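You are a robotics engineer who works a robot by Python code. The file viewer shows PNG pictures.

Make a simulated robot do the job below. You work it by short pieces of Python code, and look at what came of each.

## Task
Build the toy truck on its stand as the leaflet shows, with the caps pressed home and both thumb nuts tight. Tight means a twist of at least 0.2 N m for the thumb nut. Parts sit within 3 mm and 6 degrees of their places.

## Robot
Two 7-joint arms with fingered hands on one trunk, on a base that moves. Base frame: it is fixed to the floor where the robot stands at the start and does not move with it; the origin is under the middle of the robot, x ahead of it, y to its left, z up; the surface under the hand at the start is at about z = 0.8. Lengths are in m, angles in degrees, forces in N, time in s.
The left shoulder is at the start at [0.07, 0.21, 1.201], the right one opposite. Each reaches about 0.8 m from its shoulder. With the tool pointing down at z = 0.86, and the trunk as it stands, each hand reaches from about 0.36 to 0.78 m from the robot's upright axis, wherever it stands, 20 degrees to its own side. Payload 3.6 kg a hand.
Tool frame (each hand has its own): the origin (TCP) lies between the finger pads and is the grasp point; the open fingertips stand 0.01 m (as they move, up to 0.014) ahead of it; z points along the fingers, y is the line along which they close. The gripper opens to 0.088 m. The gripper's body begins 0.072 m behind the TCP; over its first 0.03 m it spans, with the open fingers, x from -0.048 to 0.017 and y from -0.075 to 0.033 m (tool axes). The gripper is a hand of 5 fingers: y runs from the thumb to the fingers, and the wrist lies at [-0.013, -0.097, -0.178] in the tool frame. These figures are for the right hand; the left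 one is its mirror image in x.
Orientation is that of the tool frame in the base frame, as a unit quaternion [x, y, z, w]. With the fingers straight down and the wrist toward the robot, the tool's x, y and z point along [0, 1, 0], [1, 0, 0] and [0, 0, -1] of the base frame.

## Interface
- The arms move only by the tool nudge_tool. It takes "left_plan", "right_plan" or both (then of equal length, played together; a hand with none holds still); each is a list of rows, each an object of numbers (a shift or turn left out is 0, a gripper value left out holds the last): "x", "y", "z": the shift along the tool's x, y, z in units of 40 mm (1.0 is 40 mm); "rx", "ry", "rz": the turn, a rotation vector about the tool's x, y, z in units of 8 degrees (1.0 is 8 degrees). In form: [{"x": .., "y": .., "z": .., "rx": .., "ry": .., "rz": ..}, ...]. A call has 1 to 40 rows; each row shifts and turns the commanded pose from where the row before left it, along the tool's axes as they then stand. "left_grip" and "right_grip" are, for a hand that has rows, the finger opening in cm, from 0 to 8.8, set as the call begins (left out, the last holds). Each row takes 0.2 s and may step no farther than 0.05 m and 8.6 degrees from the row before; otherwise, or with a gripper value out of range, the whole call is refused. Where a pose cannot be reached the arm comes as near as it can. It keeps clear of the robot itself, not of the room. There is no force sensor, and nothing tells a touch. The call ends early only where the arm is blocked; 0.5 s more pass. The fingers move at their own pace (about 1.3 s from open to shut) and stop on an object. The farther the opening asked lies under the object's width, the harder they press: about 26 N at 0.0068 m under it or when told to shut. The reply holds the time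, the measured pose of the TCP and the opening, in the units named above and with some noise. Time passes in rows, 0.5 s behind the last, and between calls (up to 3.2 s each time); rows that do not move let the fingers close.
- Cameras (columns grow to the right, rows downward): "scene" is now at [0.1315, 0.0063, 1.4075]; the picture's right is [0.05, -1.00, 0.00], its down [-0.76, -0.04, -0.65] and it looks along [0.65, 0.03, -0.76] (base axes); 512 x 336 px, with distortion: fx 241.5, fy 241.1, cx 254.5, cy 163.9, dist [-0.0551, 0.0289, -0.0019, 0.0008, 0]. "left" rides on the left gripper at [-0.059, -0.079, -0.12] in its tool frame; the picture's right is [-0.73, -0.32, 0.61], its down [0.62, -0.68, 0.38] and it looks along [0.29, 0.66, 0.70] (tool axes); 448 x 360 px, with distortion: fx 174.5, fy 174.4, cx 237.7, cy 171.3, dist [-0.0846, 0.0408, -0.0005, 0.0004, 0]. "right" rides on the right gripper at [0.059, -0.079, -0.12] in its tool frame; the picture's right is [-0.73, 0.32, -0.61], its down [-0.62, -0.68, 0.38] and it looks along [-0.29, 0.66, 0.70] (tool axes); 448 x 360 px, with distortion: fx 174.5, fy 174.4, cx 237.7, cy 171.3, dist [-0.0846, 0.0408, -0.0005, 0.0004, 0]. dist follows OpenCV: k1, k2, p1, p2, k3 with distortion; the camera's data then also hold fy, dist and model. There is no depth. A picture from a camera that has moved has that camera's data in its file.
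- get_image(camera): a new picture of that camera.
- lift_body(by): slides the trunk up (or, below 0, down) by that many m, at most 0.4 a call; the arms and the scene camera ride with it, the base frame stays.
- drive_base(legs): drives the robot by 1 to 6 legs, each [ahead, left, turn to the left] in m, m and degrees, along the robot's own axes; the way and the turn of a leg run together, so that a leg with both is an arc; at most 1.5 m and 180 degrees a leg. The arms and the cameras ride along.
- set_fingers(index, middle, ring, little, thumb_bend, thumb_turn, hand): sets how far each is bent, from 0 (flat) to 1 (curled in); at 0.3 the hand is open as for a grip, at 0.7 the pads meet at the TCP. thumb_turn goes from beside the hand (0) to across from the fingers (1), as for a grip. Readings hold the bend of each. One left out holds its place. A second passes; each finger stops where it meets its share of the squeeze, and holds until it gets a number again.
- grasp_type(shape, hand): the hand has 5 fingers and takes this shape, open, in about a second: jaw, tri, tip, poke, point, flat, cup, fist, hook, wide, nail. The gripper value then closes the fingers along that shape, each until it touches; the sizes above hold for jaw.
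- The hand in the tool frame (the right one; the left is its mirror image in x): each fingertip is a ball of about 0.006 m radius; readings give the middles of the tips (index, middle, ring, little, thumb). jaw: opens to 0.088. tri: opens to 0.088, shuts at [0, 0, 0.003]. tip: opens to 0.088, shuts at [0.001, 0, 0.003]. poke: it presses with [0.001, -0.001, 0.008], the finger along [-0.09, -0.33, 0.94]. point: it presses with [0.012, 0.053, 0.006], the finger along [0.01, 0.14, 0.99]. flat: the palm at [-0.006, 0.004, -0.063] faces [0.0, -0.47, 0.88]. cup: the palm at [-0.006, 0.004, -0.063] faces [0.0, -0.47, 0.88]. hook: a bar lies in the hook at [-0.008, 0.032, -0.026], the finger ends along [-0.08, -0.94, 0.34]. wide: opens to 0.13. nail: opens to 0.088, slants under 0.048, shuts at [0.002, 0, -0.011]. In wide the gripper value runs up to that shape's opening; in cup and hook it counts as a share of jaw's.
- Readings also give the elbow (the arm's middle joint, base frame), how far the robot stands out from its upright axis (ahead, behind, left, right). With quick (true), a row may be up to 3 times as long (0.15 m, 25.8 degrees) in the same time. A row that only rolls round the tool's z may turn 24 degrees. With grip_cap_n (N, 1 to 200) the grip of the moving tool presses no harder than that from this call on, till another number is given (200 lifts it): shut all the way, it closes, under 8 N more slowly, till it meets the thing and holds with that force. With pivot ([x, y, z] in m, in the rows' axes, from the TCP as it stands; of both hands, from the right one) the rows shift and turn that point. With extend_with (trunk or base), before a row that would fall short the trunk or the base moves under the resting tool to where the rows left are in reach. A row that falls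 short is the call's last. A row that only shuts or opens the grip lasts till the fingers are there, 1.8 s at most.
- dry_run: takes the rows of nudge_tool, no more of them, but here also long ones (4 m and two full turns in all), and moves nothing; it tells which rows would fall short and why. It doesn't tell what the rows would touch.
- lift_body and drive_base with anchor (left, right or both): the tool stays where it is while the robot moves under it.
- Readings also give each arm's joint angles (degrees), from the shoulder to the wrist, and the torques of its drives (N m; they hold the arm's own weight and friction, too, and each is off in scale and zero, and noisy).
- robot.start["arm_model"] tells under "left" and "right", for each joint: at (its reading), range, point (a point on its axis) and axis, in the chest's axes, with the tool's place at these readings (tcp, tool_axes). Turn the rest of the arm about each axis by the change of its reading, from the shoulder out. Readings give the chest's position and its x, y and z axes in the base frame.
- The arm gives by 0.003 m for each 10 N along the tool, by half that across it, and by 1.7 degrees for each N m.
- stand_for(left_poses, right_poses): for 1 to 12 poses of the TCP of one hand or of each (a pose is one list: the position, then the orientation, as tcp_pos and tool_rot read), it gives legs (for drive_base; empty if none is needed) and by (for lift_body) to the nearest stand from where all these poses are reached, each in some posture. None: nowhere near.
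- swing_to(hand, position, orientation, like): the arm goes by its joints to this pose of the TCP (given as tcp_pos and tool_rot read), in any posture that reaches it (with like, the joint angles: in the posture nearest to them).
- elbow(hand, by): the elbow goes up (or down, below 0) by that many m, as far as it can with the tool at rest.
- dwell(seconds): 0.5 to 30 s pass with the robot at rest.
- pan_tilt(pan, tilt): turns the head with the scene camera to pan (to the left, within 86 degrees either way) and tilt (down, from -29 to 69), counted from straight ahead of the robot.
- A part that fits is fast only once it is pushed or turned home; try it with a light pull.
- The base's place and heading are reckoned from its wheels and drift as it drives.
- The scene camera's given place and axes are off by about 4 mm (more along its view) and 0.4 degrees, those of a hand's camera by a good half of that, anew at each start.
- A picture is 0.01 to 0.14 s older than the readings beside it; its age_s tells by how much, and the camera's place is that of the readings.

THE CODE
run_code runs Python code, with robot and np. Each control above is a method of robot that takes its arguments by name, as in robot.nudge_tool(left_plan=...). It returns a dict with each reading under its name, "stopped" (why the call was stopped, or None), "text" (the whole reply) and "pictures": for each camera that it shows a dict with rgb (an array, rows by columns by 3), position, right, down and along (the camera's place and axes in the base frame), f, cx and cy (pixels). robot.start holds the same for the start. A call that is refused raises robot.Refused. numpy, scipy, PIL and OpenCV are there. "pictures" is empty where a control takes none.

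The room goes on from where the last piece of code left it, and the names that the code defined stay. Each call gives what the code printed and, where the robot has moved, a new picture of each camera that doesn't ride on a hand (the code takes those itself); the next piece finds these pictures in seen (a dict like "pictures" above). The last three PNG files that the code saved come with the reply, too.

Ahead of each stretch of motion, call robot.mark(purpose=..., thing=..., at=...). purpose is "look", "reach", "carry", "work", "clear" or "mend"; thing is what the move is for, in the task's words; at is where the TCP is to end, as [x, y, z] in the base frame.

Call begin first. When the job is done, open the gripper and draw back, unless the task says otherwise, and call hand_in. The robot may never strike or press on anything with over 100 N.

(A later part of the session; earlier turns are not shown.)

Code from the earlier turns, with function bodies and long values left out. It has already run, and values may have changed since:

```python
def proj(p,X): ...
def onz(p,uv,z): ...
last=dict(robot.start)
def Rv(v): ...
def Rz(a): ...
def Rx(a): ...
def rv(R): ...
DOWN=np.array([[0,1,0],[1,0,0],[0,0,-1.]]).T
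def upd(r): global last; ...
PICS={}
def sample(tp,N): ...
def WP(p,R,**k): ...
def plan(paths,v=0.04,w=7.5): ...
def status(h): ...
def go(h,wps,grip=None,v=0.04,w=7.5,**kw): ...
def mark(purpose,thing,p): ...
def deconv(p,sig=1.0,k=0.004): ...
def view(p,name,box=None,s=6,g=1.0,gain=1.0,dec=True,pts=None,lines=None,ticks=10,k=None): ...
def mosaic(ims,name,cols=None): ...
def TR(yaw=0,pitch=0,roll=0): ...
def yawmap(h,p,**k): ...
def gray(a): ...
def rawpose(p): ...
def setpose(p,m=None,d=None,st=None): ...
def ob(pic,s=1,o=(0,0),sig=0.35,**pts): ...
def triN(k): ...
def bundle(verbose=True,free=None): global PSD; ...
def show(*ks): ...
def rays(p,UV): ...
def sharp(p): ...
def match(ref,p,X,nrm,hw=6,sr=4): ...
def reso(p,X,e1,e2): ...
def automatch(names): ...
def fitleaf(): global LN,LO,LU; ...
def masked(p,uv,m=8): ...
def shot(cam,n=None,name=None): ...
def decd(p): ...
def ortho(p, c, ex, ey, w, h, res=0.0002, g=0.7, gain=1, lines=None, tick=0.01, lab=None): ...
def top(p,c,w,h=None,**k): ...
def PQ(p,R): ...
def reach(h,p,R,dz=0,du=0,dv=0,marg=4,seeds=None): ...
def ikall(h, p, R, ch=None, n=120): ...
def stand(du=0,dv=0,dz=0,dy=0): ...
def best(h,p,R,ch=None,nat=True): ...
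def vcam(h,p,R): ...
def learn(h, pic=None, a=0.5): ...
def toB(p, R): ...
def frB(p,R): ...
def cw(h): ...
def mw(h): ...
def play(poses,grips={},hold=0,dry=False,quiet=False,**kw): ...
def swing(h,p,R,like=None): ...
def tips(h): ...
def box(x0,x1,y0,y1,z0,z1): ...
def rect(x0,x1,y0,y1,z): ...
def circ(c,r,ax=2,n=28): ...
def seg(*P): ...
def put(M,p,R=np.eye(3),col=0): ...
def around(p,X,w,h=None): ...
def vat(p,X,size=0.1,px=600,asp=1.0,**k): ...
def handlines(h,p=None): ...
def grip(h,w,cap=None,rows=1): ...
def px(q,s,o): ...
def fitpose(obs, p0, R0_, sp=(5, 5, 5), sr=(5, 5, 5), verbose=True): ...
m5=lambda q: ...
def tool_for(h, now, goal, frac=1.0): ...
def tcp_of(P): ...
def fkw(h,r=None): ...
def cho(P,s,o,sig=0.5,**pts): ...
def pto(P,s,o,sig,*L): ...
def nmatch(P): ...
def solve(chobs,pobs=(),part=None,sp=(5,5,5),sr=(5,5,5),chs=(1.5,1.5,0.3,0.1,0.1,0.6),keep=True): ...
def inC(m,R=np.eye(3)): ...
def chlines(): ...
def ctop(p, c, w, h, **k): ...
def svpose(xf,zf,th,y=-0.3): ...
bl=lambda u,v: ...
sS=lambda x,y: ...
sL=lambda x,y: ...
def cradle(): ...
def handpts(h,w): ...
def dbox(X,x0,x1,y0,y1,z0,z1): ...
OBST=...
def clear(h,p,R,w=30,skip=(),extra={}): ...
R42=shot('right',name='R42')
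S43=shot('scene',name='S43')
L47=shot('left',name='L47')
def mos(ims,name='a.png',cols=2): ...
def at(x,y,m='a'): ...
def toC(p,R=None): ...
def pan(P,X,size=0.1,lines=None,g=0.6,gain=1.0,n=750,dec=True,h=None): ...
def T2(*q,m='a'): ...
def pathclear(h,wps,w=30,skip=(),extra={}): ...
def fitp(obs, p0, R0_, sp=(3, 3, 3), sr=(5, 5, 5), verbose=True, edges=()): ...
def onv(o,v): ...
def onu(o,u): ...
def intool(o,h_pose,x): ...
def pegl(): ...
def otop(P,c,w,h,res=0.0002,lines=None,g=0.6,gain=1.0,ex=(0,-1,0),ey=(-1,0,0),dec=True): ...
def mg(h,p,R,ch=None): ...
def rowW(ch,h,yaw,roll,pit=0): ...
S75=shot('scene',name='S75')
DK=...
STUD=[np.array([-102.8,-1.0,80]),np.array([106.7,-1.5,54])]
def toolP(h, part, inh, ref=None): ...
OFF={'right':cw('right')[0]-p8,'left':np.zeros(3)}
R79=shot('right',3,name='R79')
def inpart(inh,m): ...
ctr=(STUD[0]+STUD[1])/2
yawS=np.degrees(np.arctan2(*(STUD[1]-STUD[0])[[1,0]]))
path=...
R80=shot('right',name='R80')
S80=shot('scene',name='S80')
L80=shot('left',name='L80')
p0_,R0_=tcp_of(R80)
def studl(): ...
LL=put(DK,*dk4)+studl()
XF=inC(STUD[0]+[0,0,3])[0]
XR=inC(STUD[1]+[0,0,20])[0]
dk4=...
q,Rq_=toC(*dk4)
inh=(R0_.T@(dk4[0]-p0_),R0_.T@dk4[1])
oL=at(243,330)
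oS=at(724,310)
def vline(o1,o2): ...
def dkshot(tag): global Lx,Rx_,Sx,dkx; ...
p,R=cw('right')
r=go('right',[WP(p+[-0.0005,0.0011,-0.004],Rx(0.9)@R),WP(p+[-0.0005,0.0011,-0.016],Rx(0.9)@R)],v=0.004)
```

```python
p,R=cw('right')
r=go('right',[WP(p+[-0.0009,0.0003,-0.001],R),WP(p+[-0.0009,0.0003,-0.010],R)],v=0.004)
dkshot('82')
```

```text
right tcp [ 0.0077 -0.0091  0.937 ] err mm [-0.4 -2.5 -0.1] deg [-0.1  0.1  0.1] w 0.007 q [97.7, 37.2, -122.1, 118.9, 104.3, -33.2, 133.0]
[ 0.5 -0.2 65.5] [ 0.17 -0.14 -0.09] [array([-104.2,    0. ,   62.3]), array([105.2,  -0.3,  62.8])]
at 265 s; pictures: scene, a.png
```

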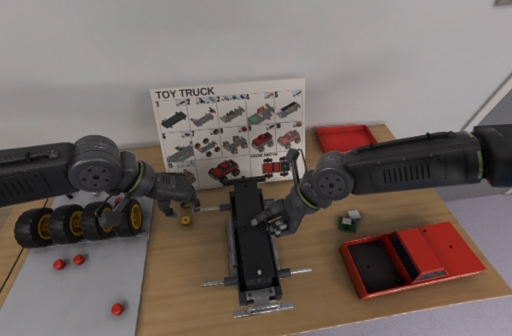

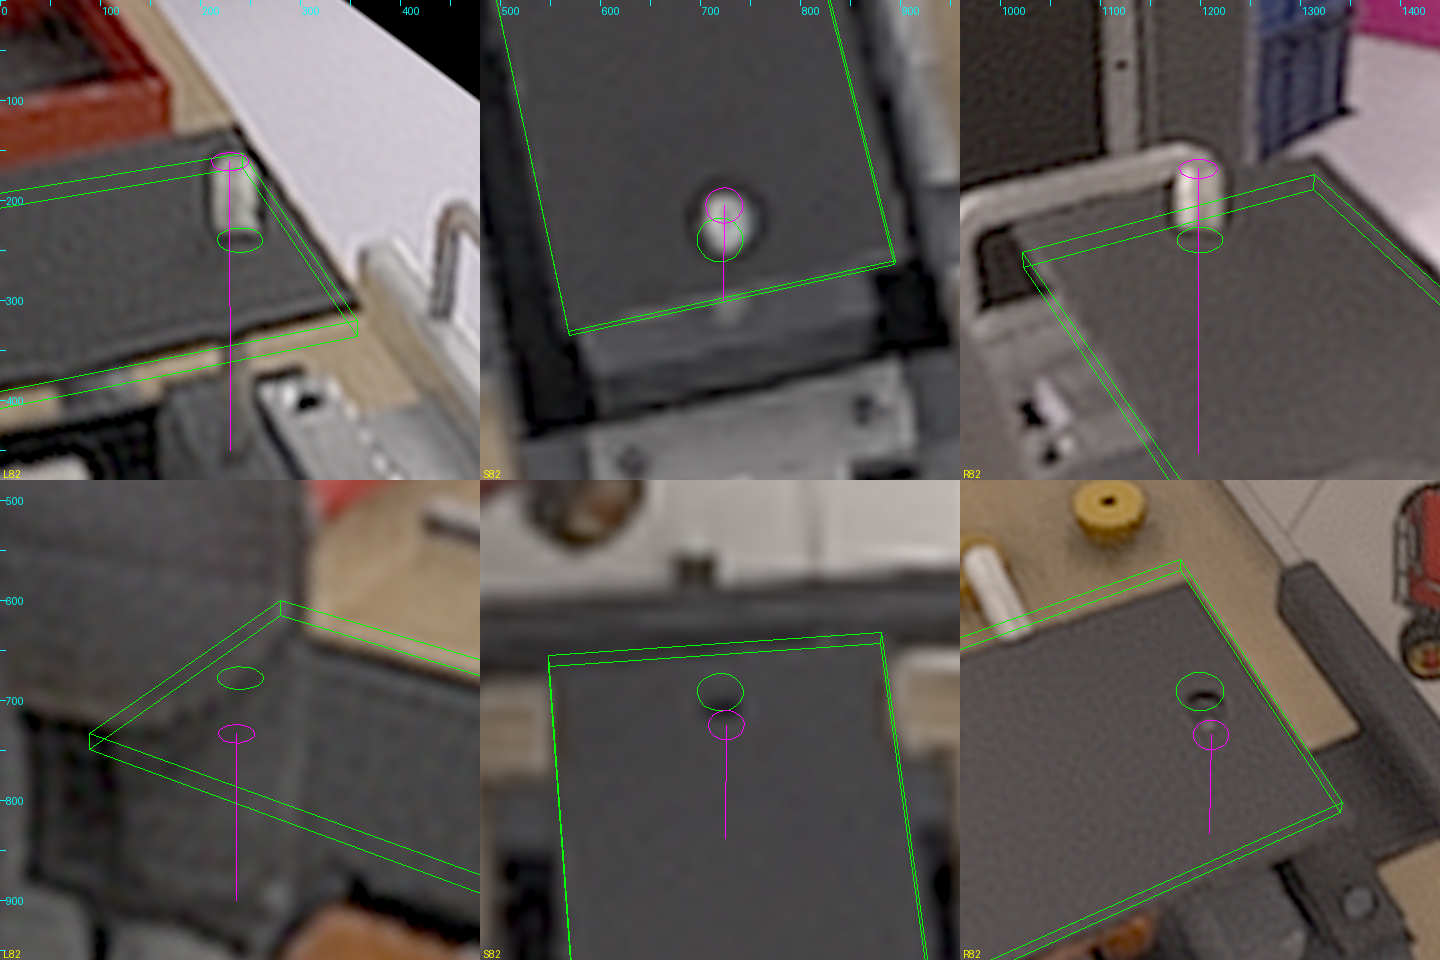

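```python
p,R=cw('right')
r=go('right',[WP(p+[0.0003,-0.0009,-0.001],R),WP(p+[0.0003,-0.0009,-0.013],R)],v=0.004)
dkshot('83')
```

```text
right tcp [ 0.0078 -0.011   0.9234] err mm [-0.5 -3.5 -0.7] deg [-0.1  0.1  0.1] w 0.0057 q [96.0, 36.9, -122.8, 117.8, 103.1, -32.3, 132.5]
[ 0.7 -1.6 52.5] [ 0.22 -0.12 -0.05] [array([-104. ,   -1.5,   49.2]), array([105.4,  -1.7,  49.7])]
at 266 s; pictures: scene, a.png
```

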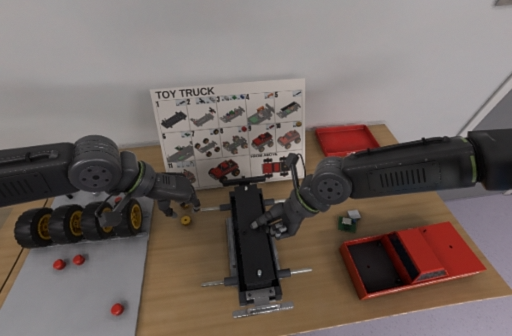

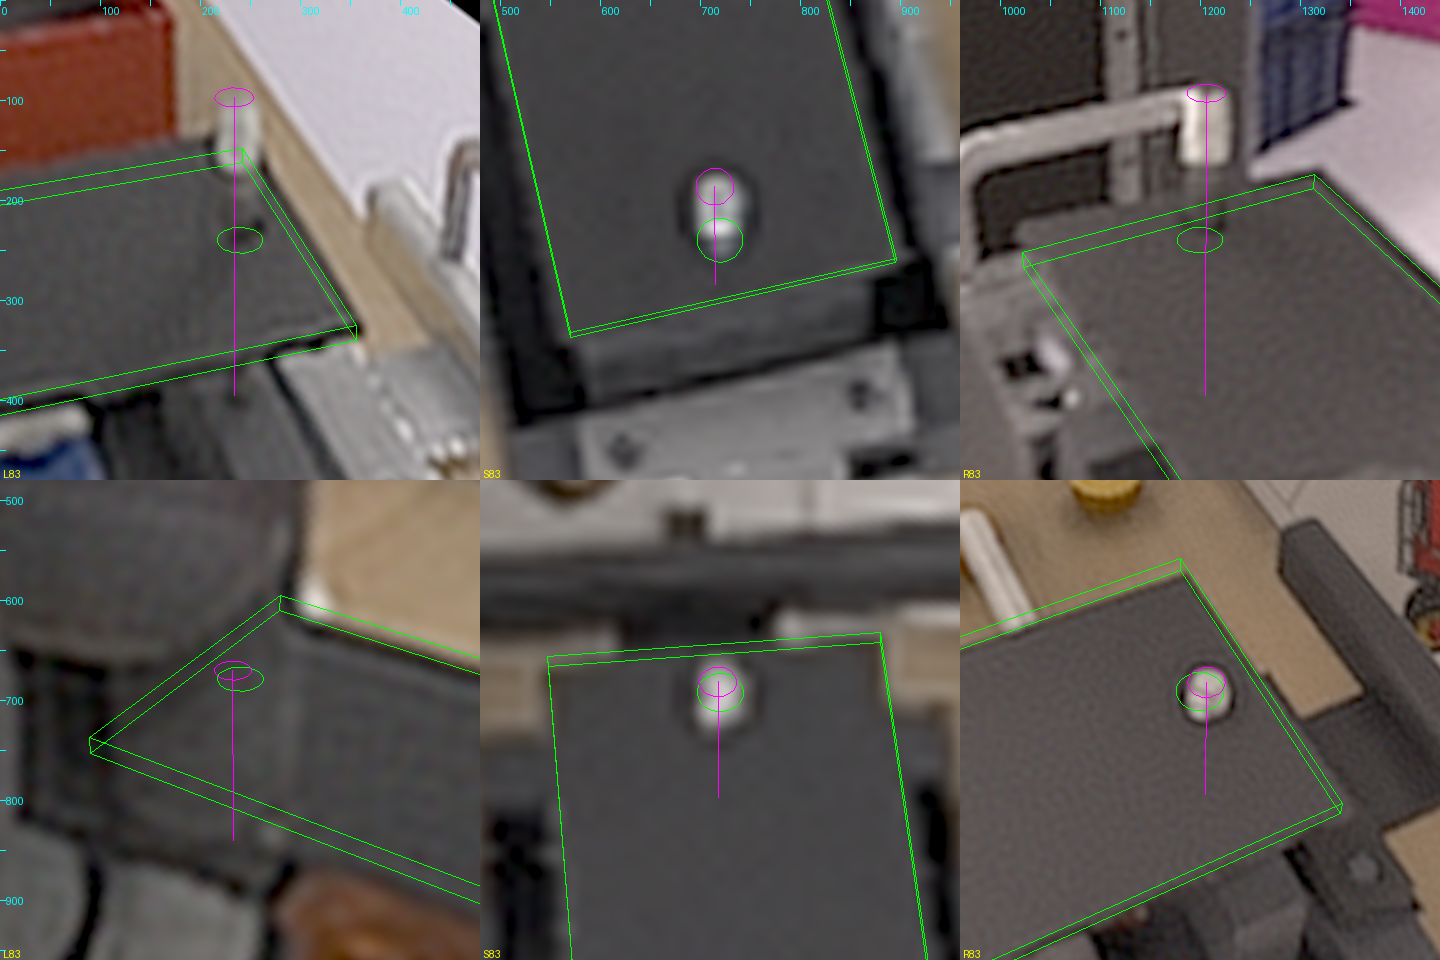

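```python
p,R=cw('right')
r=go('right',[WP(p+[0.0003,0.0003,-0.0275],R)],v=0.008)
dkshot('84')
```

```text
right tcp [ 0.0065 -0.0113  0.899 ] err mm [-2.2 -4.   2.4] deg [-0.2 -0.1  0.1] w 0.0049 q [93.2, 35.0, -124.7, 115.2, 101.1, -29.6, 131.9]
[ 0.4 -1.9 27.4] [-0.06 -0.36 -0.09] [array([-104.3,   -1.7,   23.7]), array([105.1,  -2.1,  25. ])]
at 267 s; pictures: scene, a.png
```

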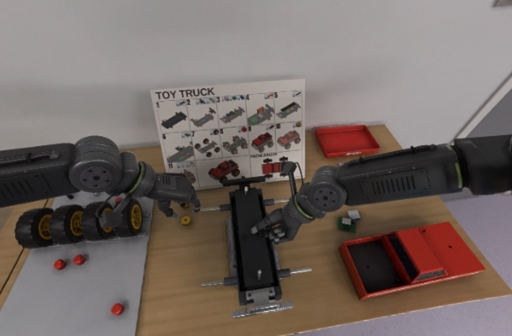

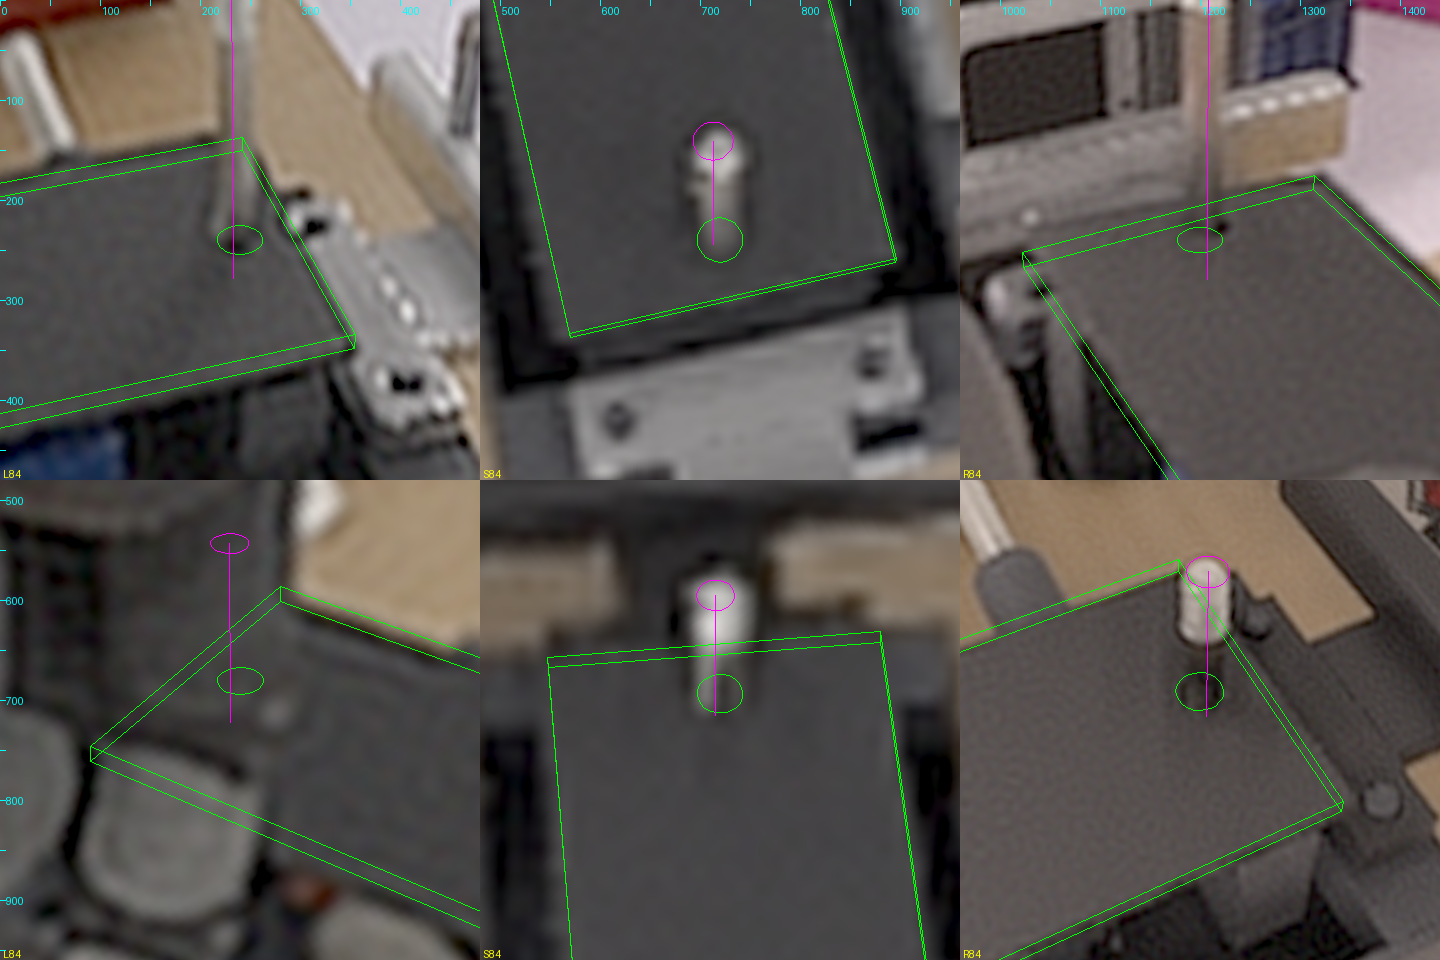

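```python
p,R=cw('right')
mark('clear','deck',p+[0,-0.04,0.004])
r=robot.set_fingers(index=0.69,middle=0.70,thumb_bend=0.45,hand='right'); upd(r); status('right'); tips('right')
r=go('right',[WP(p+[0.0,-0.002,0.0042],R),WP(p+[0.0,-0.040,0.0042],R)],v=0.010)
R85=shot('right',4,name='R85'); S85=shot('scene',4,name='S85'); L85=shot('left',4,name='L85')
automatch(['R85','S85','L85']); bundle(False)
seatD=inC((ctr[0]-0.3,ctr[1],22.3),Rz(yawS)); LL=put(DK,*seatD)+studl()
XF=inC((-103,-1,22))[0]; XR=inC((107,-1,22))[0]
mos([pan(P,X_,0.08,LL,n=480) for X_ in (XF,XR) for P in (L85,S85,R85)],'a.png',3)
Xp=np.array([0.035,-0.275,0.808])
mos([pan(P,Xp,0.09,n=700,g=0.7) for P in (R42,R79,S75,S85)],'b.png',2)
```

```text
right tcp [ 0.0058 -0.008   0.8976] err mm [-2.9 -0.7  1. ] deg [-0.1  0.2  0.2] w 0.0209 q [93.1, 34.8, -124.8, 115.2, 101.0, -29.5, 132.1]
fingers 0.0209 bend [0.69, 0.71, 1.0, 1.0, 0.57, 1.0] tips [[4.5, 6.5, 2.8], [-8.9, 4.7, 1.5], [-21.3, -4.1, -55.1], [-29.9, -4.8, -59.3], [-0.9, -28.4, 2.3]]
right tcp [ 0.008  -0.0507  0.902 ] err mm [-0.8 -3.4  1.2] deg [-0.   0.  -0.1] w 0.0248 q [92.2, 42.9, -123.1, 115.2, 105.8, -33.8, 121.7]
at 270 s; pictures: scene, a.png, b.png
```

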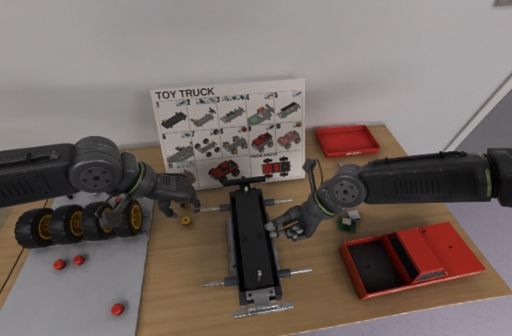

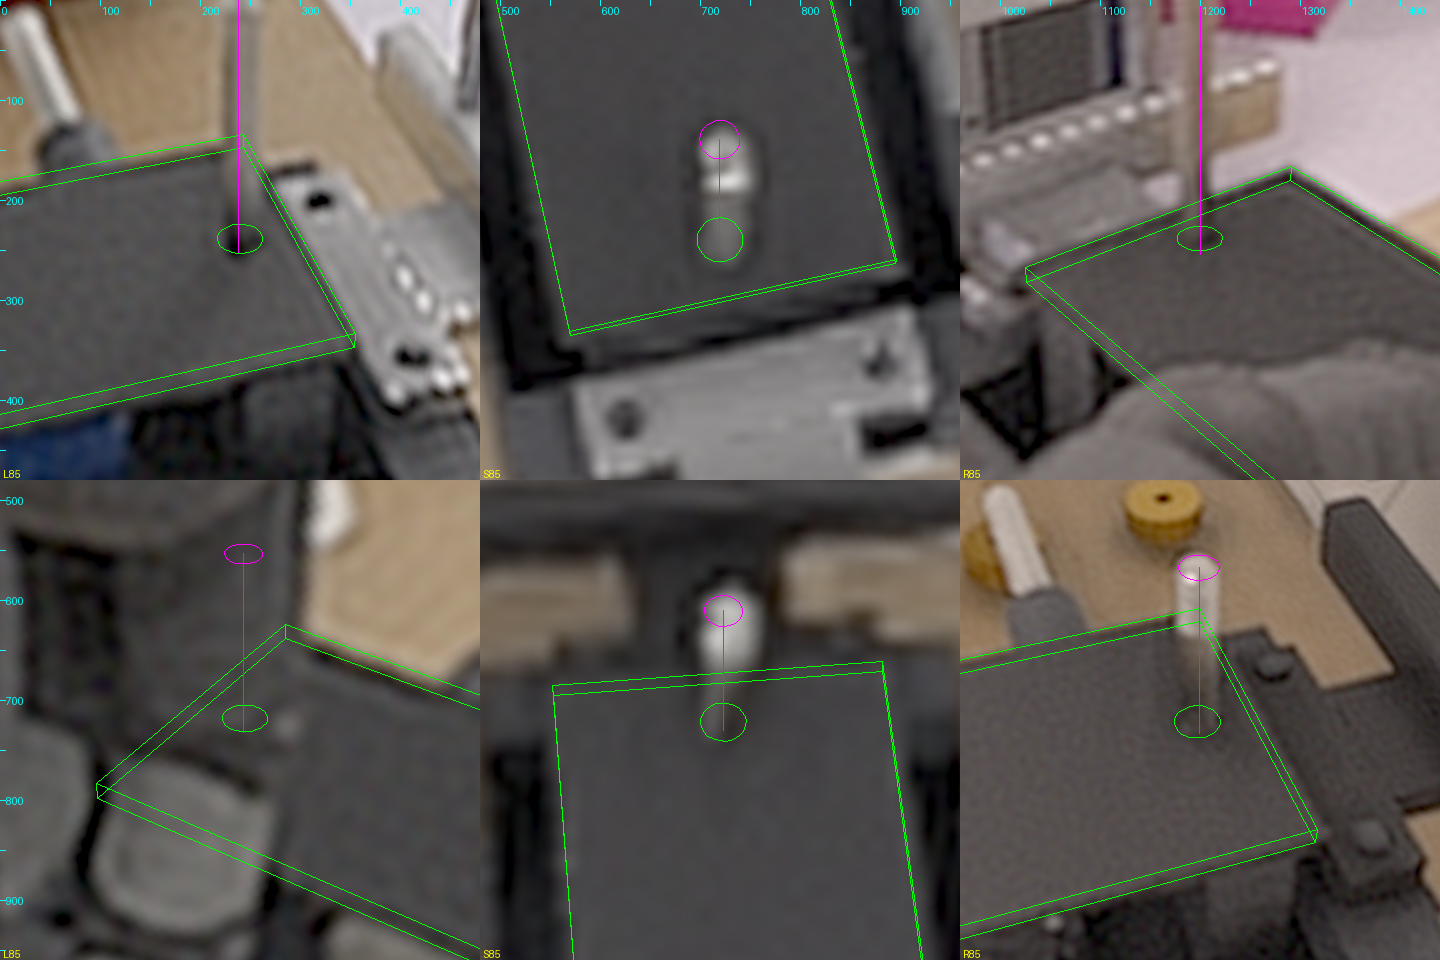

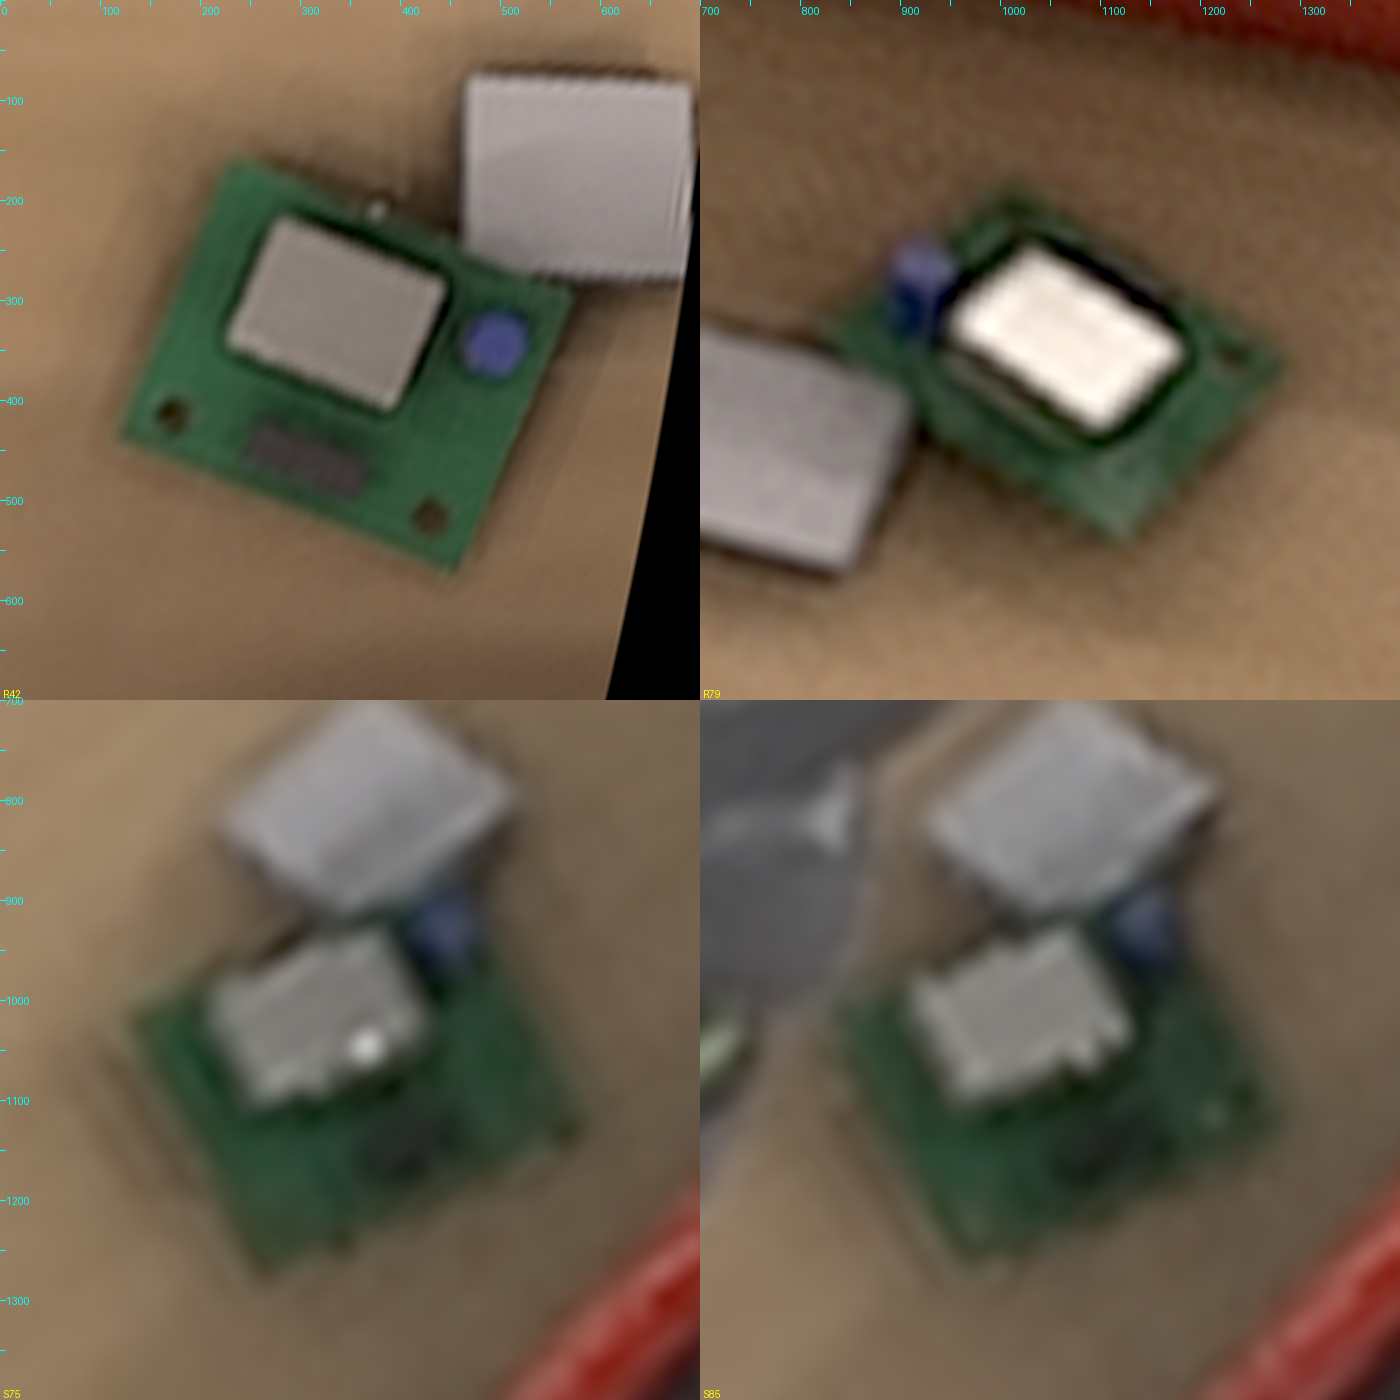

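```python
F={}
for nm,q in dict(A=[(120,438),(1290,360),(265,1278)],B=[(455,575),(1005,180),(590,1130)],C=[(575,290),(818,328)],D=[(228,155),(1122,543),(130,1025)],h1=[(172,413),(1232,352)],h2=[(430,517),(1015,207)],
  sA=[(225,342),(1187,350),(250,1108)],sB=[(390,412),(1028,243),(432,1030)],sC=[(448,282),(943,322),(380,925)],sD=[(278,215),(1100,432),(205,990)],cap=[(495,345),(920,265),(445,925)]).items():
    t=T2(*q,m='b'); F[nm]=t[0]; print(nm,np.round(t[0]*1000,1),np.round(np.ravel(t[1]),1))
Bp=np.array([F[k] for k in ('A','B','C','D','h1','h2')]); c_=np.mean([F[k] for k in 'ABCD'],0)
n=np.linalg.svd(Bp-Bp.mean(0))[2][2]; n*=np.sign(n[2])
ey=F['A']+F['D']-F['B']-F['C']; ey-=n*(ey@n); ey/=np.linalg.norm(ey); Rb=np.c_[np.cross(ey,n),ey,n]
print(c_,rv(Rb))
for k in F: print(k,np.round(Rb.T@(F[k]-c_)*1000,1))
pc0=(c_,Rb)
```

```text
A [  23.5 -245.6  801.2] [-0.3 -0.3  0.  -0.2  0.1 -0.1]
B [   6.6 -289.8  801.2] [-0.2  0.3 -0.2 -0.1  0.1 -0. ]
C [  42.8 -303.7  811.8] [ 0.  -0.2  0.1  0. ]
D [  59.4 -258.8  808.4] [-0.6 -0.3  0.3 -0.  -0.1 -0.2]
h1 [  26.8 -252.6  805.4] [-0.1  0.2 -0.2  0. ]
h2 [  13.8 -286.   806.3] [-0.2  0.6 -0.3  0. ]
sA [  34.9 -257.4  815.6] [ 0.7 -1.1  0.1 -0.2  0.4  0.1]
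sB [  25.7 -279.9  816.7] [-0.7  1.2 -0.6 -0.  -0.  -0.1]
sC [  41.3 -286.7  818.2] [-1.3  0.8 -0.2 -0.1 -0.2 -0.3]
sD [  50.4 -264.4  818.2] [ 0.2 -0.3  0.3  0.1 -0.1  0.1]
cap [  34.1 -292.2  818.6] [-0.4  0.4 -0.2 -0.  -0.  -0.1]
[ 0.0331 -0.2745  0.8057] [ -3.9253 -10.7108 -20.3935]
A [-19.4  23.8   0.1]
B [-20.  -23.5  -1.4]
C [ 20.  -24.1   1.5]
D [19.4 23.8 -0.2]
h1 [-13.2  18.3   3. ]
h2 [-13.7 -17.6   2.8]
sA [-2.2 16.3 11.1]
sB [-2.8 -8.  11.5]
sC [14.1 -9.   9.7]
sD [14.9 15.  10.3]
cap [  9.5 -16.7  10.8]
at 270 s; pictures: none, as the robot has not moved
```

```python
PB=box(-19.7,19.7,-23.7,23.7,-1.6,0)+circ((-13.4,18.1,0),2.9)+circ((-13.4,-18.1,0),2.9)+box(-2.5,14.5,-8.5,15.7,0,9)+circ((9.5,-16.7,9.3),3.8)
pc0=(c_+Rb@np.array([0,0,0.0015]),Rb)
gT=np.array([0.006,0.0045,0.009])   # TCP in board frame
Rk=Rb@DOWN; pk=pc0[0]+Rb@gT
OBST['deck']=(-105,125,-33,23,880,892)
print(pk,best('right',pk,Rk),clear('right',pk,Rk,30,('table',)))
seatP=inC((ctr[0]-0.3+1.0,ctr[1],24))
pp=seatP[0]+gT
for st in [(0,0,0,0),(-0.09,0.02,0,10)]:
    print(best('right',pp,DOWN,stand(*st)),best('right',pp+[0,0,0.03],DOWN,stand(*st)),best('right',pk,Rk,stand(*st)),clear('right',pp,DOWN,17,('deck',)))
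```

```text
[ 0.0384 -0.2713  0.817 ] (18, [-10, -4, 5, 121, -6, -63, 1], [-0.35, -0.14, 0.9]) (-4, 'body', 18)
(15, [110, 1, -132, 127, 43, -65, 132], [-0.04, -0.22, 1.29]) (15, [117, 1, -131, 129, 48, -61, 133], [-0.05, -0.21, 1.33]) (18, [-10, -4, 5, 121, -6, -63, 1], [-0.35, -0.14, 0.9]) (22, 'chassis', 9)
(17, [104, 23, -130, 120, 42, -63, 115], [-0.1, -0.25, 1.25]) (18, [109, 23, -129, 122, 47, -63, 113], [-0.11, -0.25, 1.28]) (22, [79, 62, -123, 111, 8, -59, 110], [-0.23, -0.41, 1.16]) (22, 'chassis', 9)
at 270 s; pictures: none, as the robot has not moved
```

```python
Xb=np.array([-0.10,-0.36,0.85])
cands=[(n,round(float(np.linalg.norm(P['position']-Xb)),2)) for n,P in PICS.items() if (Xb-P['position'])@P['along']>0.05 and (lambda q:40<q[0]<P['rgb'].shape[1]-40 and 30<q[1]<P['rgb'].shape[0]-30)(proj(P,Xb).ravel())]
print(sorted(cands,key=lambda x:x[1])[:30])
mos([pan(P,Xb,0.36,n=750,g=0.7) for P in (S75,S43,R79,L47)],'a.png',2)
```

```text
[('R79', 0.4), ('L70', 0.47), ('L73', 0.48), ('L74', 0.48), ('L80', 0.61), ('L81', 0.61), ('L82', 0.61), ('L83', 0.61), ('L84', 0.61), ('L85', 0.61), ('S0', 0.63), ('L38', 0.68), ('L39', 0.68), ('L40', 0.68), ('S69', 0.69), ('S54', 0.7), ('S55', 0.7), ('S58', 0.7), ('S59', 0.7), ('S60', 0.7), ('S61', 0.7), ('S62', 0.7), ('S63', 0.7), ('S66', 0.7), ('S70', 0.7), ('S71', 0.7), ('S72', 0.7), ('S73', 0.7), ('S75', 0.7), ('S78', 0.7)]
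at 270 s; pictures: a.png
```

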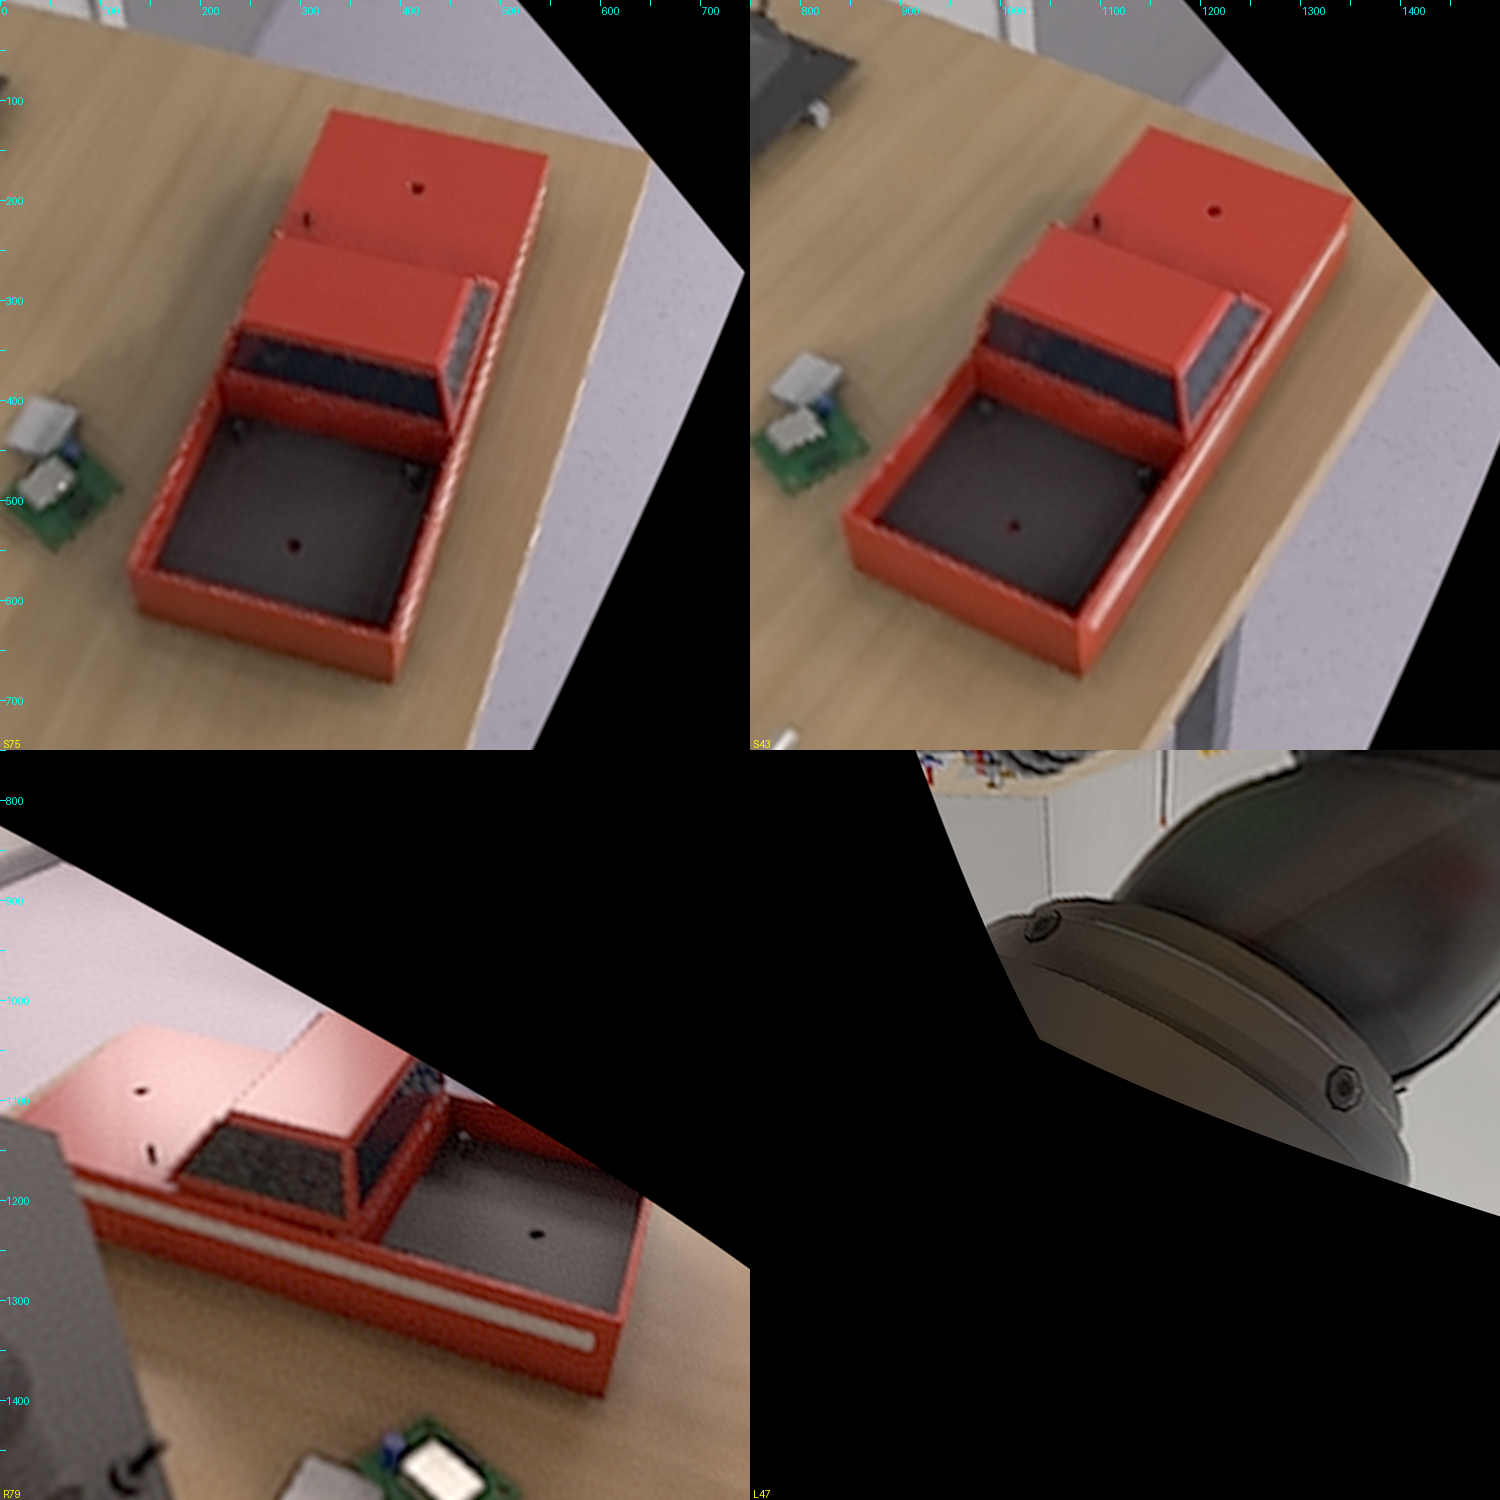

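```python
BF={}
for nm,q in dict(holeF=[(418,188),(1214,211),(141,1091)],holeR=[(294,546),(1014,526),(537,1234)],ant=[(307,216),(1097,218),(150,1149)],
 tailFarTop=[(130,562),(843,510),(622,1322)],tailFarBot=[(137,610),(852,565),(605,1398)],tailNearTop=[(395,630),(1080,625)],tailNearBot=[(392,684),(1083,678)],
 hoodFar=[(330,108),(1150,127)],hoodNear=[(550,156),(1355,200),(140,1025)],
 roofRF=[(240,323),(993,300),(350,1140)],roofRN=[(443,368),(1182,370)],roofFF=[(277,230),(1055,225),(228,1112)],roofFN=[(470,280),(1232,292),(322,1013)],
 cabRF=[(222,372),(975,343),(352,1232)],cabRN=[(450,430),(1187,440)],sockN=[(410,468),(1142,472),(463,1137)],sockF=[(238,427),(986,405)]).items():
    t=T2(*q); BF[nm]=t[0]; print(nm,np.round(t[0]*1000,1),np.round(np.ravel(t[1]),1))
```

```text
holeF [ -82.3 -484.8  846.6] [-0.2  0.1  0.1 -0.   0.1  0. ]
holeR [ -89.1 -274.6  821.6] [ 0.   0.1 -0.3 -0.1  0.4  0.1]
ant [ -35.4 -442.3  854. ] [ 0.1 -0.1  0.   0.  -0.2 -0.1]
tailFarTop [ -28.7 -229.9  847. ] [-0.6  0.1 -0.1 -0.1  1.2  0.3]
tailFarBot [ -27.5 -228.2  803.8] [-0.1  0.2 -0.  -0.2  0.4  0.1]
tailNearTop [-148.3 -240.2  836.1] [-0.9  0.   0.9  0.1]
tailNearBot [-150.  -235.6  794.6] [ 0.2  0.  -0.1 -0. ]
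hoodFar [ -13.9 -536.9  836.3] [-0.1  0.   0.1 -0. ]
hoodNear [-142.7 -531.9  844.6] [-0.1  0.1  0.  -0.1  0.1  0. ]
roofRF [ -39.4 -343.   886.6] [-0.3 -0.2  0.5  0.2 -0.3 -0. ]
roofRN [-136.1 -348.8  886.5] [ 0. -0. -0. -0.]
roofFF [ -37.1 -399.6  886.7] [-0.6  0.5  0.1 -0.2  0.8  0.2]
roofFN [-132.8 -403.8  884.8] [ 0.3 -0.1 -0.2  0.1 -0.2 -0. ]
cabRF [ -28.3 -338.6  850.4] [-0.1 -0.6 -0.5  0.6  0.6  0.4]
cabRN [-142.2 -345.6  842.8] [-0.1  0.   0.1  0. ]
sockN [-129.5 -324.8  833.8] [-0.   0.2  0.1 -0.2  0.  -0.1]
sockF [ -42.3 -323.6  829.9] [ 0.1 -0.  -0.1 -0. ]
at 270 s; pictures: none, as the robot has not moved
```

```python
OBST['body']=(-150,-20,-535,-228,800,848); OBST['cab']=(-142,-25,-430,-338,800,887)
print(clear('right',pk,Rk,30,('table',)))
p,R=cw('right')
hv=pk+Rb@np.array([0,0,0.022])+OFF['right']
Rm=Rv(0.55*rv(Rk@R.T))@R
path=[WP(p+[0.002,-0.035,0.012],Rv(0.08*rv(Rk@R.T))@R),WP(np.array([0.03,-0.2,0.905]),Rm),WP(hv+[0,0.003,0.02],Rv(0.95*rv(Rk@R.T))@R),WP(hv,Rk,v=0.02)]
print(pathclear('right',path,30,('table',)))
r=go('right',path,dry=True)
```

```text
(6, 'body', 11)
[(12, 'stand', 1), (29, 'stand', 0), (47, 'stand', 0), (56, 'axR', 4), (59, 'axR', 0), (64, 'axR', 0), (71, 'body', 1), (67, 'body', 1), (63, 'body', 9), (51, 'body', 9), (40, 'body', 9), (34, 'body', 9), (27, 'body', 10), (18, 'body', 10), (11, 'body', 11)]
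15 rows: every row is in reach
at 270 s; pictures: scene
```

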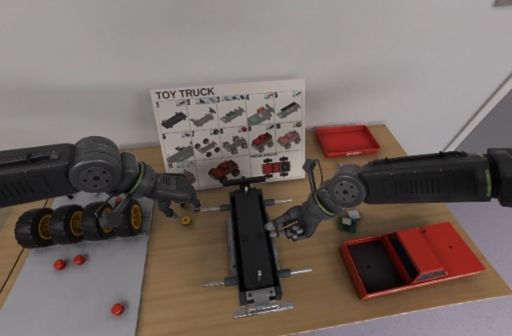

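```python
mark('reach','circuit board',pk)
r=go('right',path,grip=2.9)
tips('right')
R86=shot('right',name='R86'); S86=shot('scene',name='S86'); automatch(['R86','S86']); bundle(False)
p6,R6=tcp_of(R86); print(p6,cw('right')[0]-p6)
LL=put(PB,*pc0)
mos([pan(R86,pc0[0],0.08,LL,g=0.7),pan(R86,pc0[0],0.08,g=0.7),pan(R42,pc0[0],0.08,LL,g=0.7),pan(R79,pc0[0],0.08,LL,g=0.7)])
```

```text
right tcp [ 0.0336 -0.2711  0.8368] err mm [-1.2 -4.  -1.4] deg [0.  0.1 0.3] w 0.0268 q [80.9, 59.1, -125.4, 126.6, 4.4, -69.4, 109.7]
tri 0.0268 bend [0.57, 0.56, 0.95, 0.96, 0.58, 1.0] tips [[7.0, 20.3, 3.8], [-8.1, 20.9, 4.9], [-21.4, -6.3, -46.7], [-30.3, -7.0, -51.7], [-0.4, -21.0, 3.0]]
[ 0.0328 -0.2708  0.8374] [0.002  0.0037 0.0009]
at 274 s; pictures: scene, a.png
```

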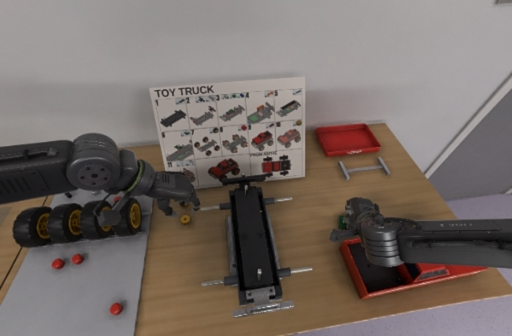

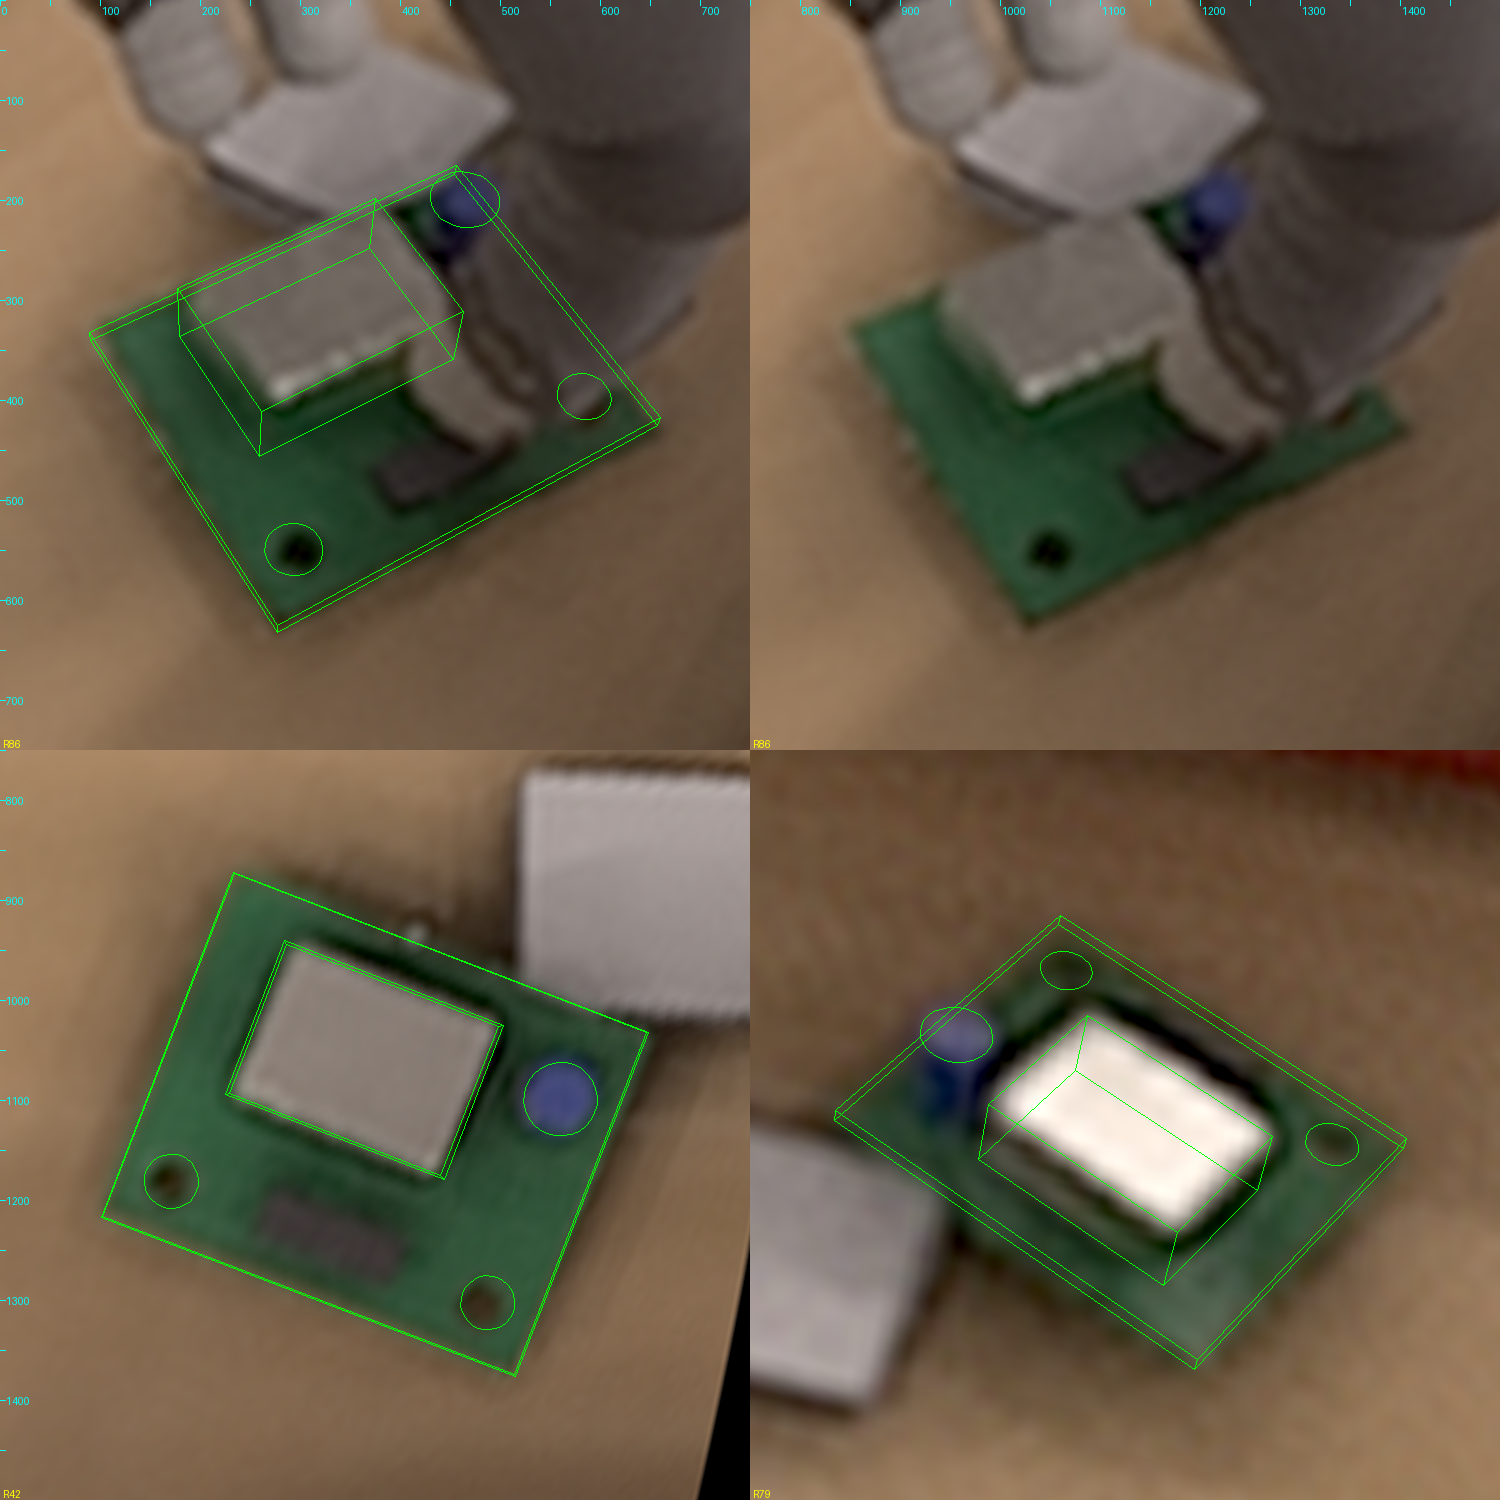

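```python
PB=box(-19.6,19.6,-23.4,23.4,-1.6,0)+circ((-13.4,18.1,0),2.6)+circ((-13.4,-18.1,0),2.6)+box(-1.7,14.1,-7.8,15,0,9.3)+circ((9.5,-16.7,9.5),3.8)
pc0=(pc0[0]+Rb@np.array([0,-0.0003,0]),Rb)
gT=np.array([0.0062,0.004,0.0098]); pk=pc0[0]+Rb@gT
OFF['right']=cw('right')[0]-p6
r=go('right',[WP(pk+OFF['right']+[0,0,-0.0003],Rk)],v=0.008)
tips('right')
R87=shot('right',name='R87'); automatch(['R87']); bundle(False)
p7,R7=tcp_of(R87); print('tcp in board',Rb.T@(p7-pc0[0])*1000)
for t in np.array(last['right_fingertips'])[[0,1,4]]: print(np.round(Rb.T@(p7+R7@t-pc0[0])*1000,1))
LL=put(PB,*pc0)
mos([pan(R87,pc0[0],0.08,LL,g=0.7),pan(R87,pc0[0],0.08,g=0.7)])
```

```text
right tcp [ 0.0393 -0.2696  0.8178] err mm [-0.9 -1.3 -0.6] deg [0.1 0.2 0.2] w 0.0269 q [78.2, 57.2, -124.9, 122.8, 2.8, -68.0, 111.3]
tri 0.0269 bend [0.57, 0.56, 0.95, 0.96, 0.58, 1.0] tips [[7.0, 20.3, 3.8], [-8.1, 20.9, 4.9], [-21.4, -6.3, -46.7], [-30.3, -7.0, -51.7], [-0.4, -21.0, 3.0]]
tcp in board [ 6.3238  5.3565 10.1428]
[26.6 12.4  6.3]
[27.2 -2.7  5.1]
[-14.7   4.9   7.2]
at 275 s; pictures: scene, a.png
```

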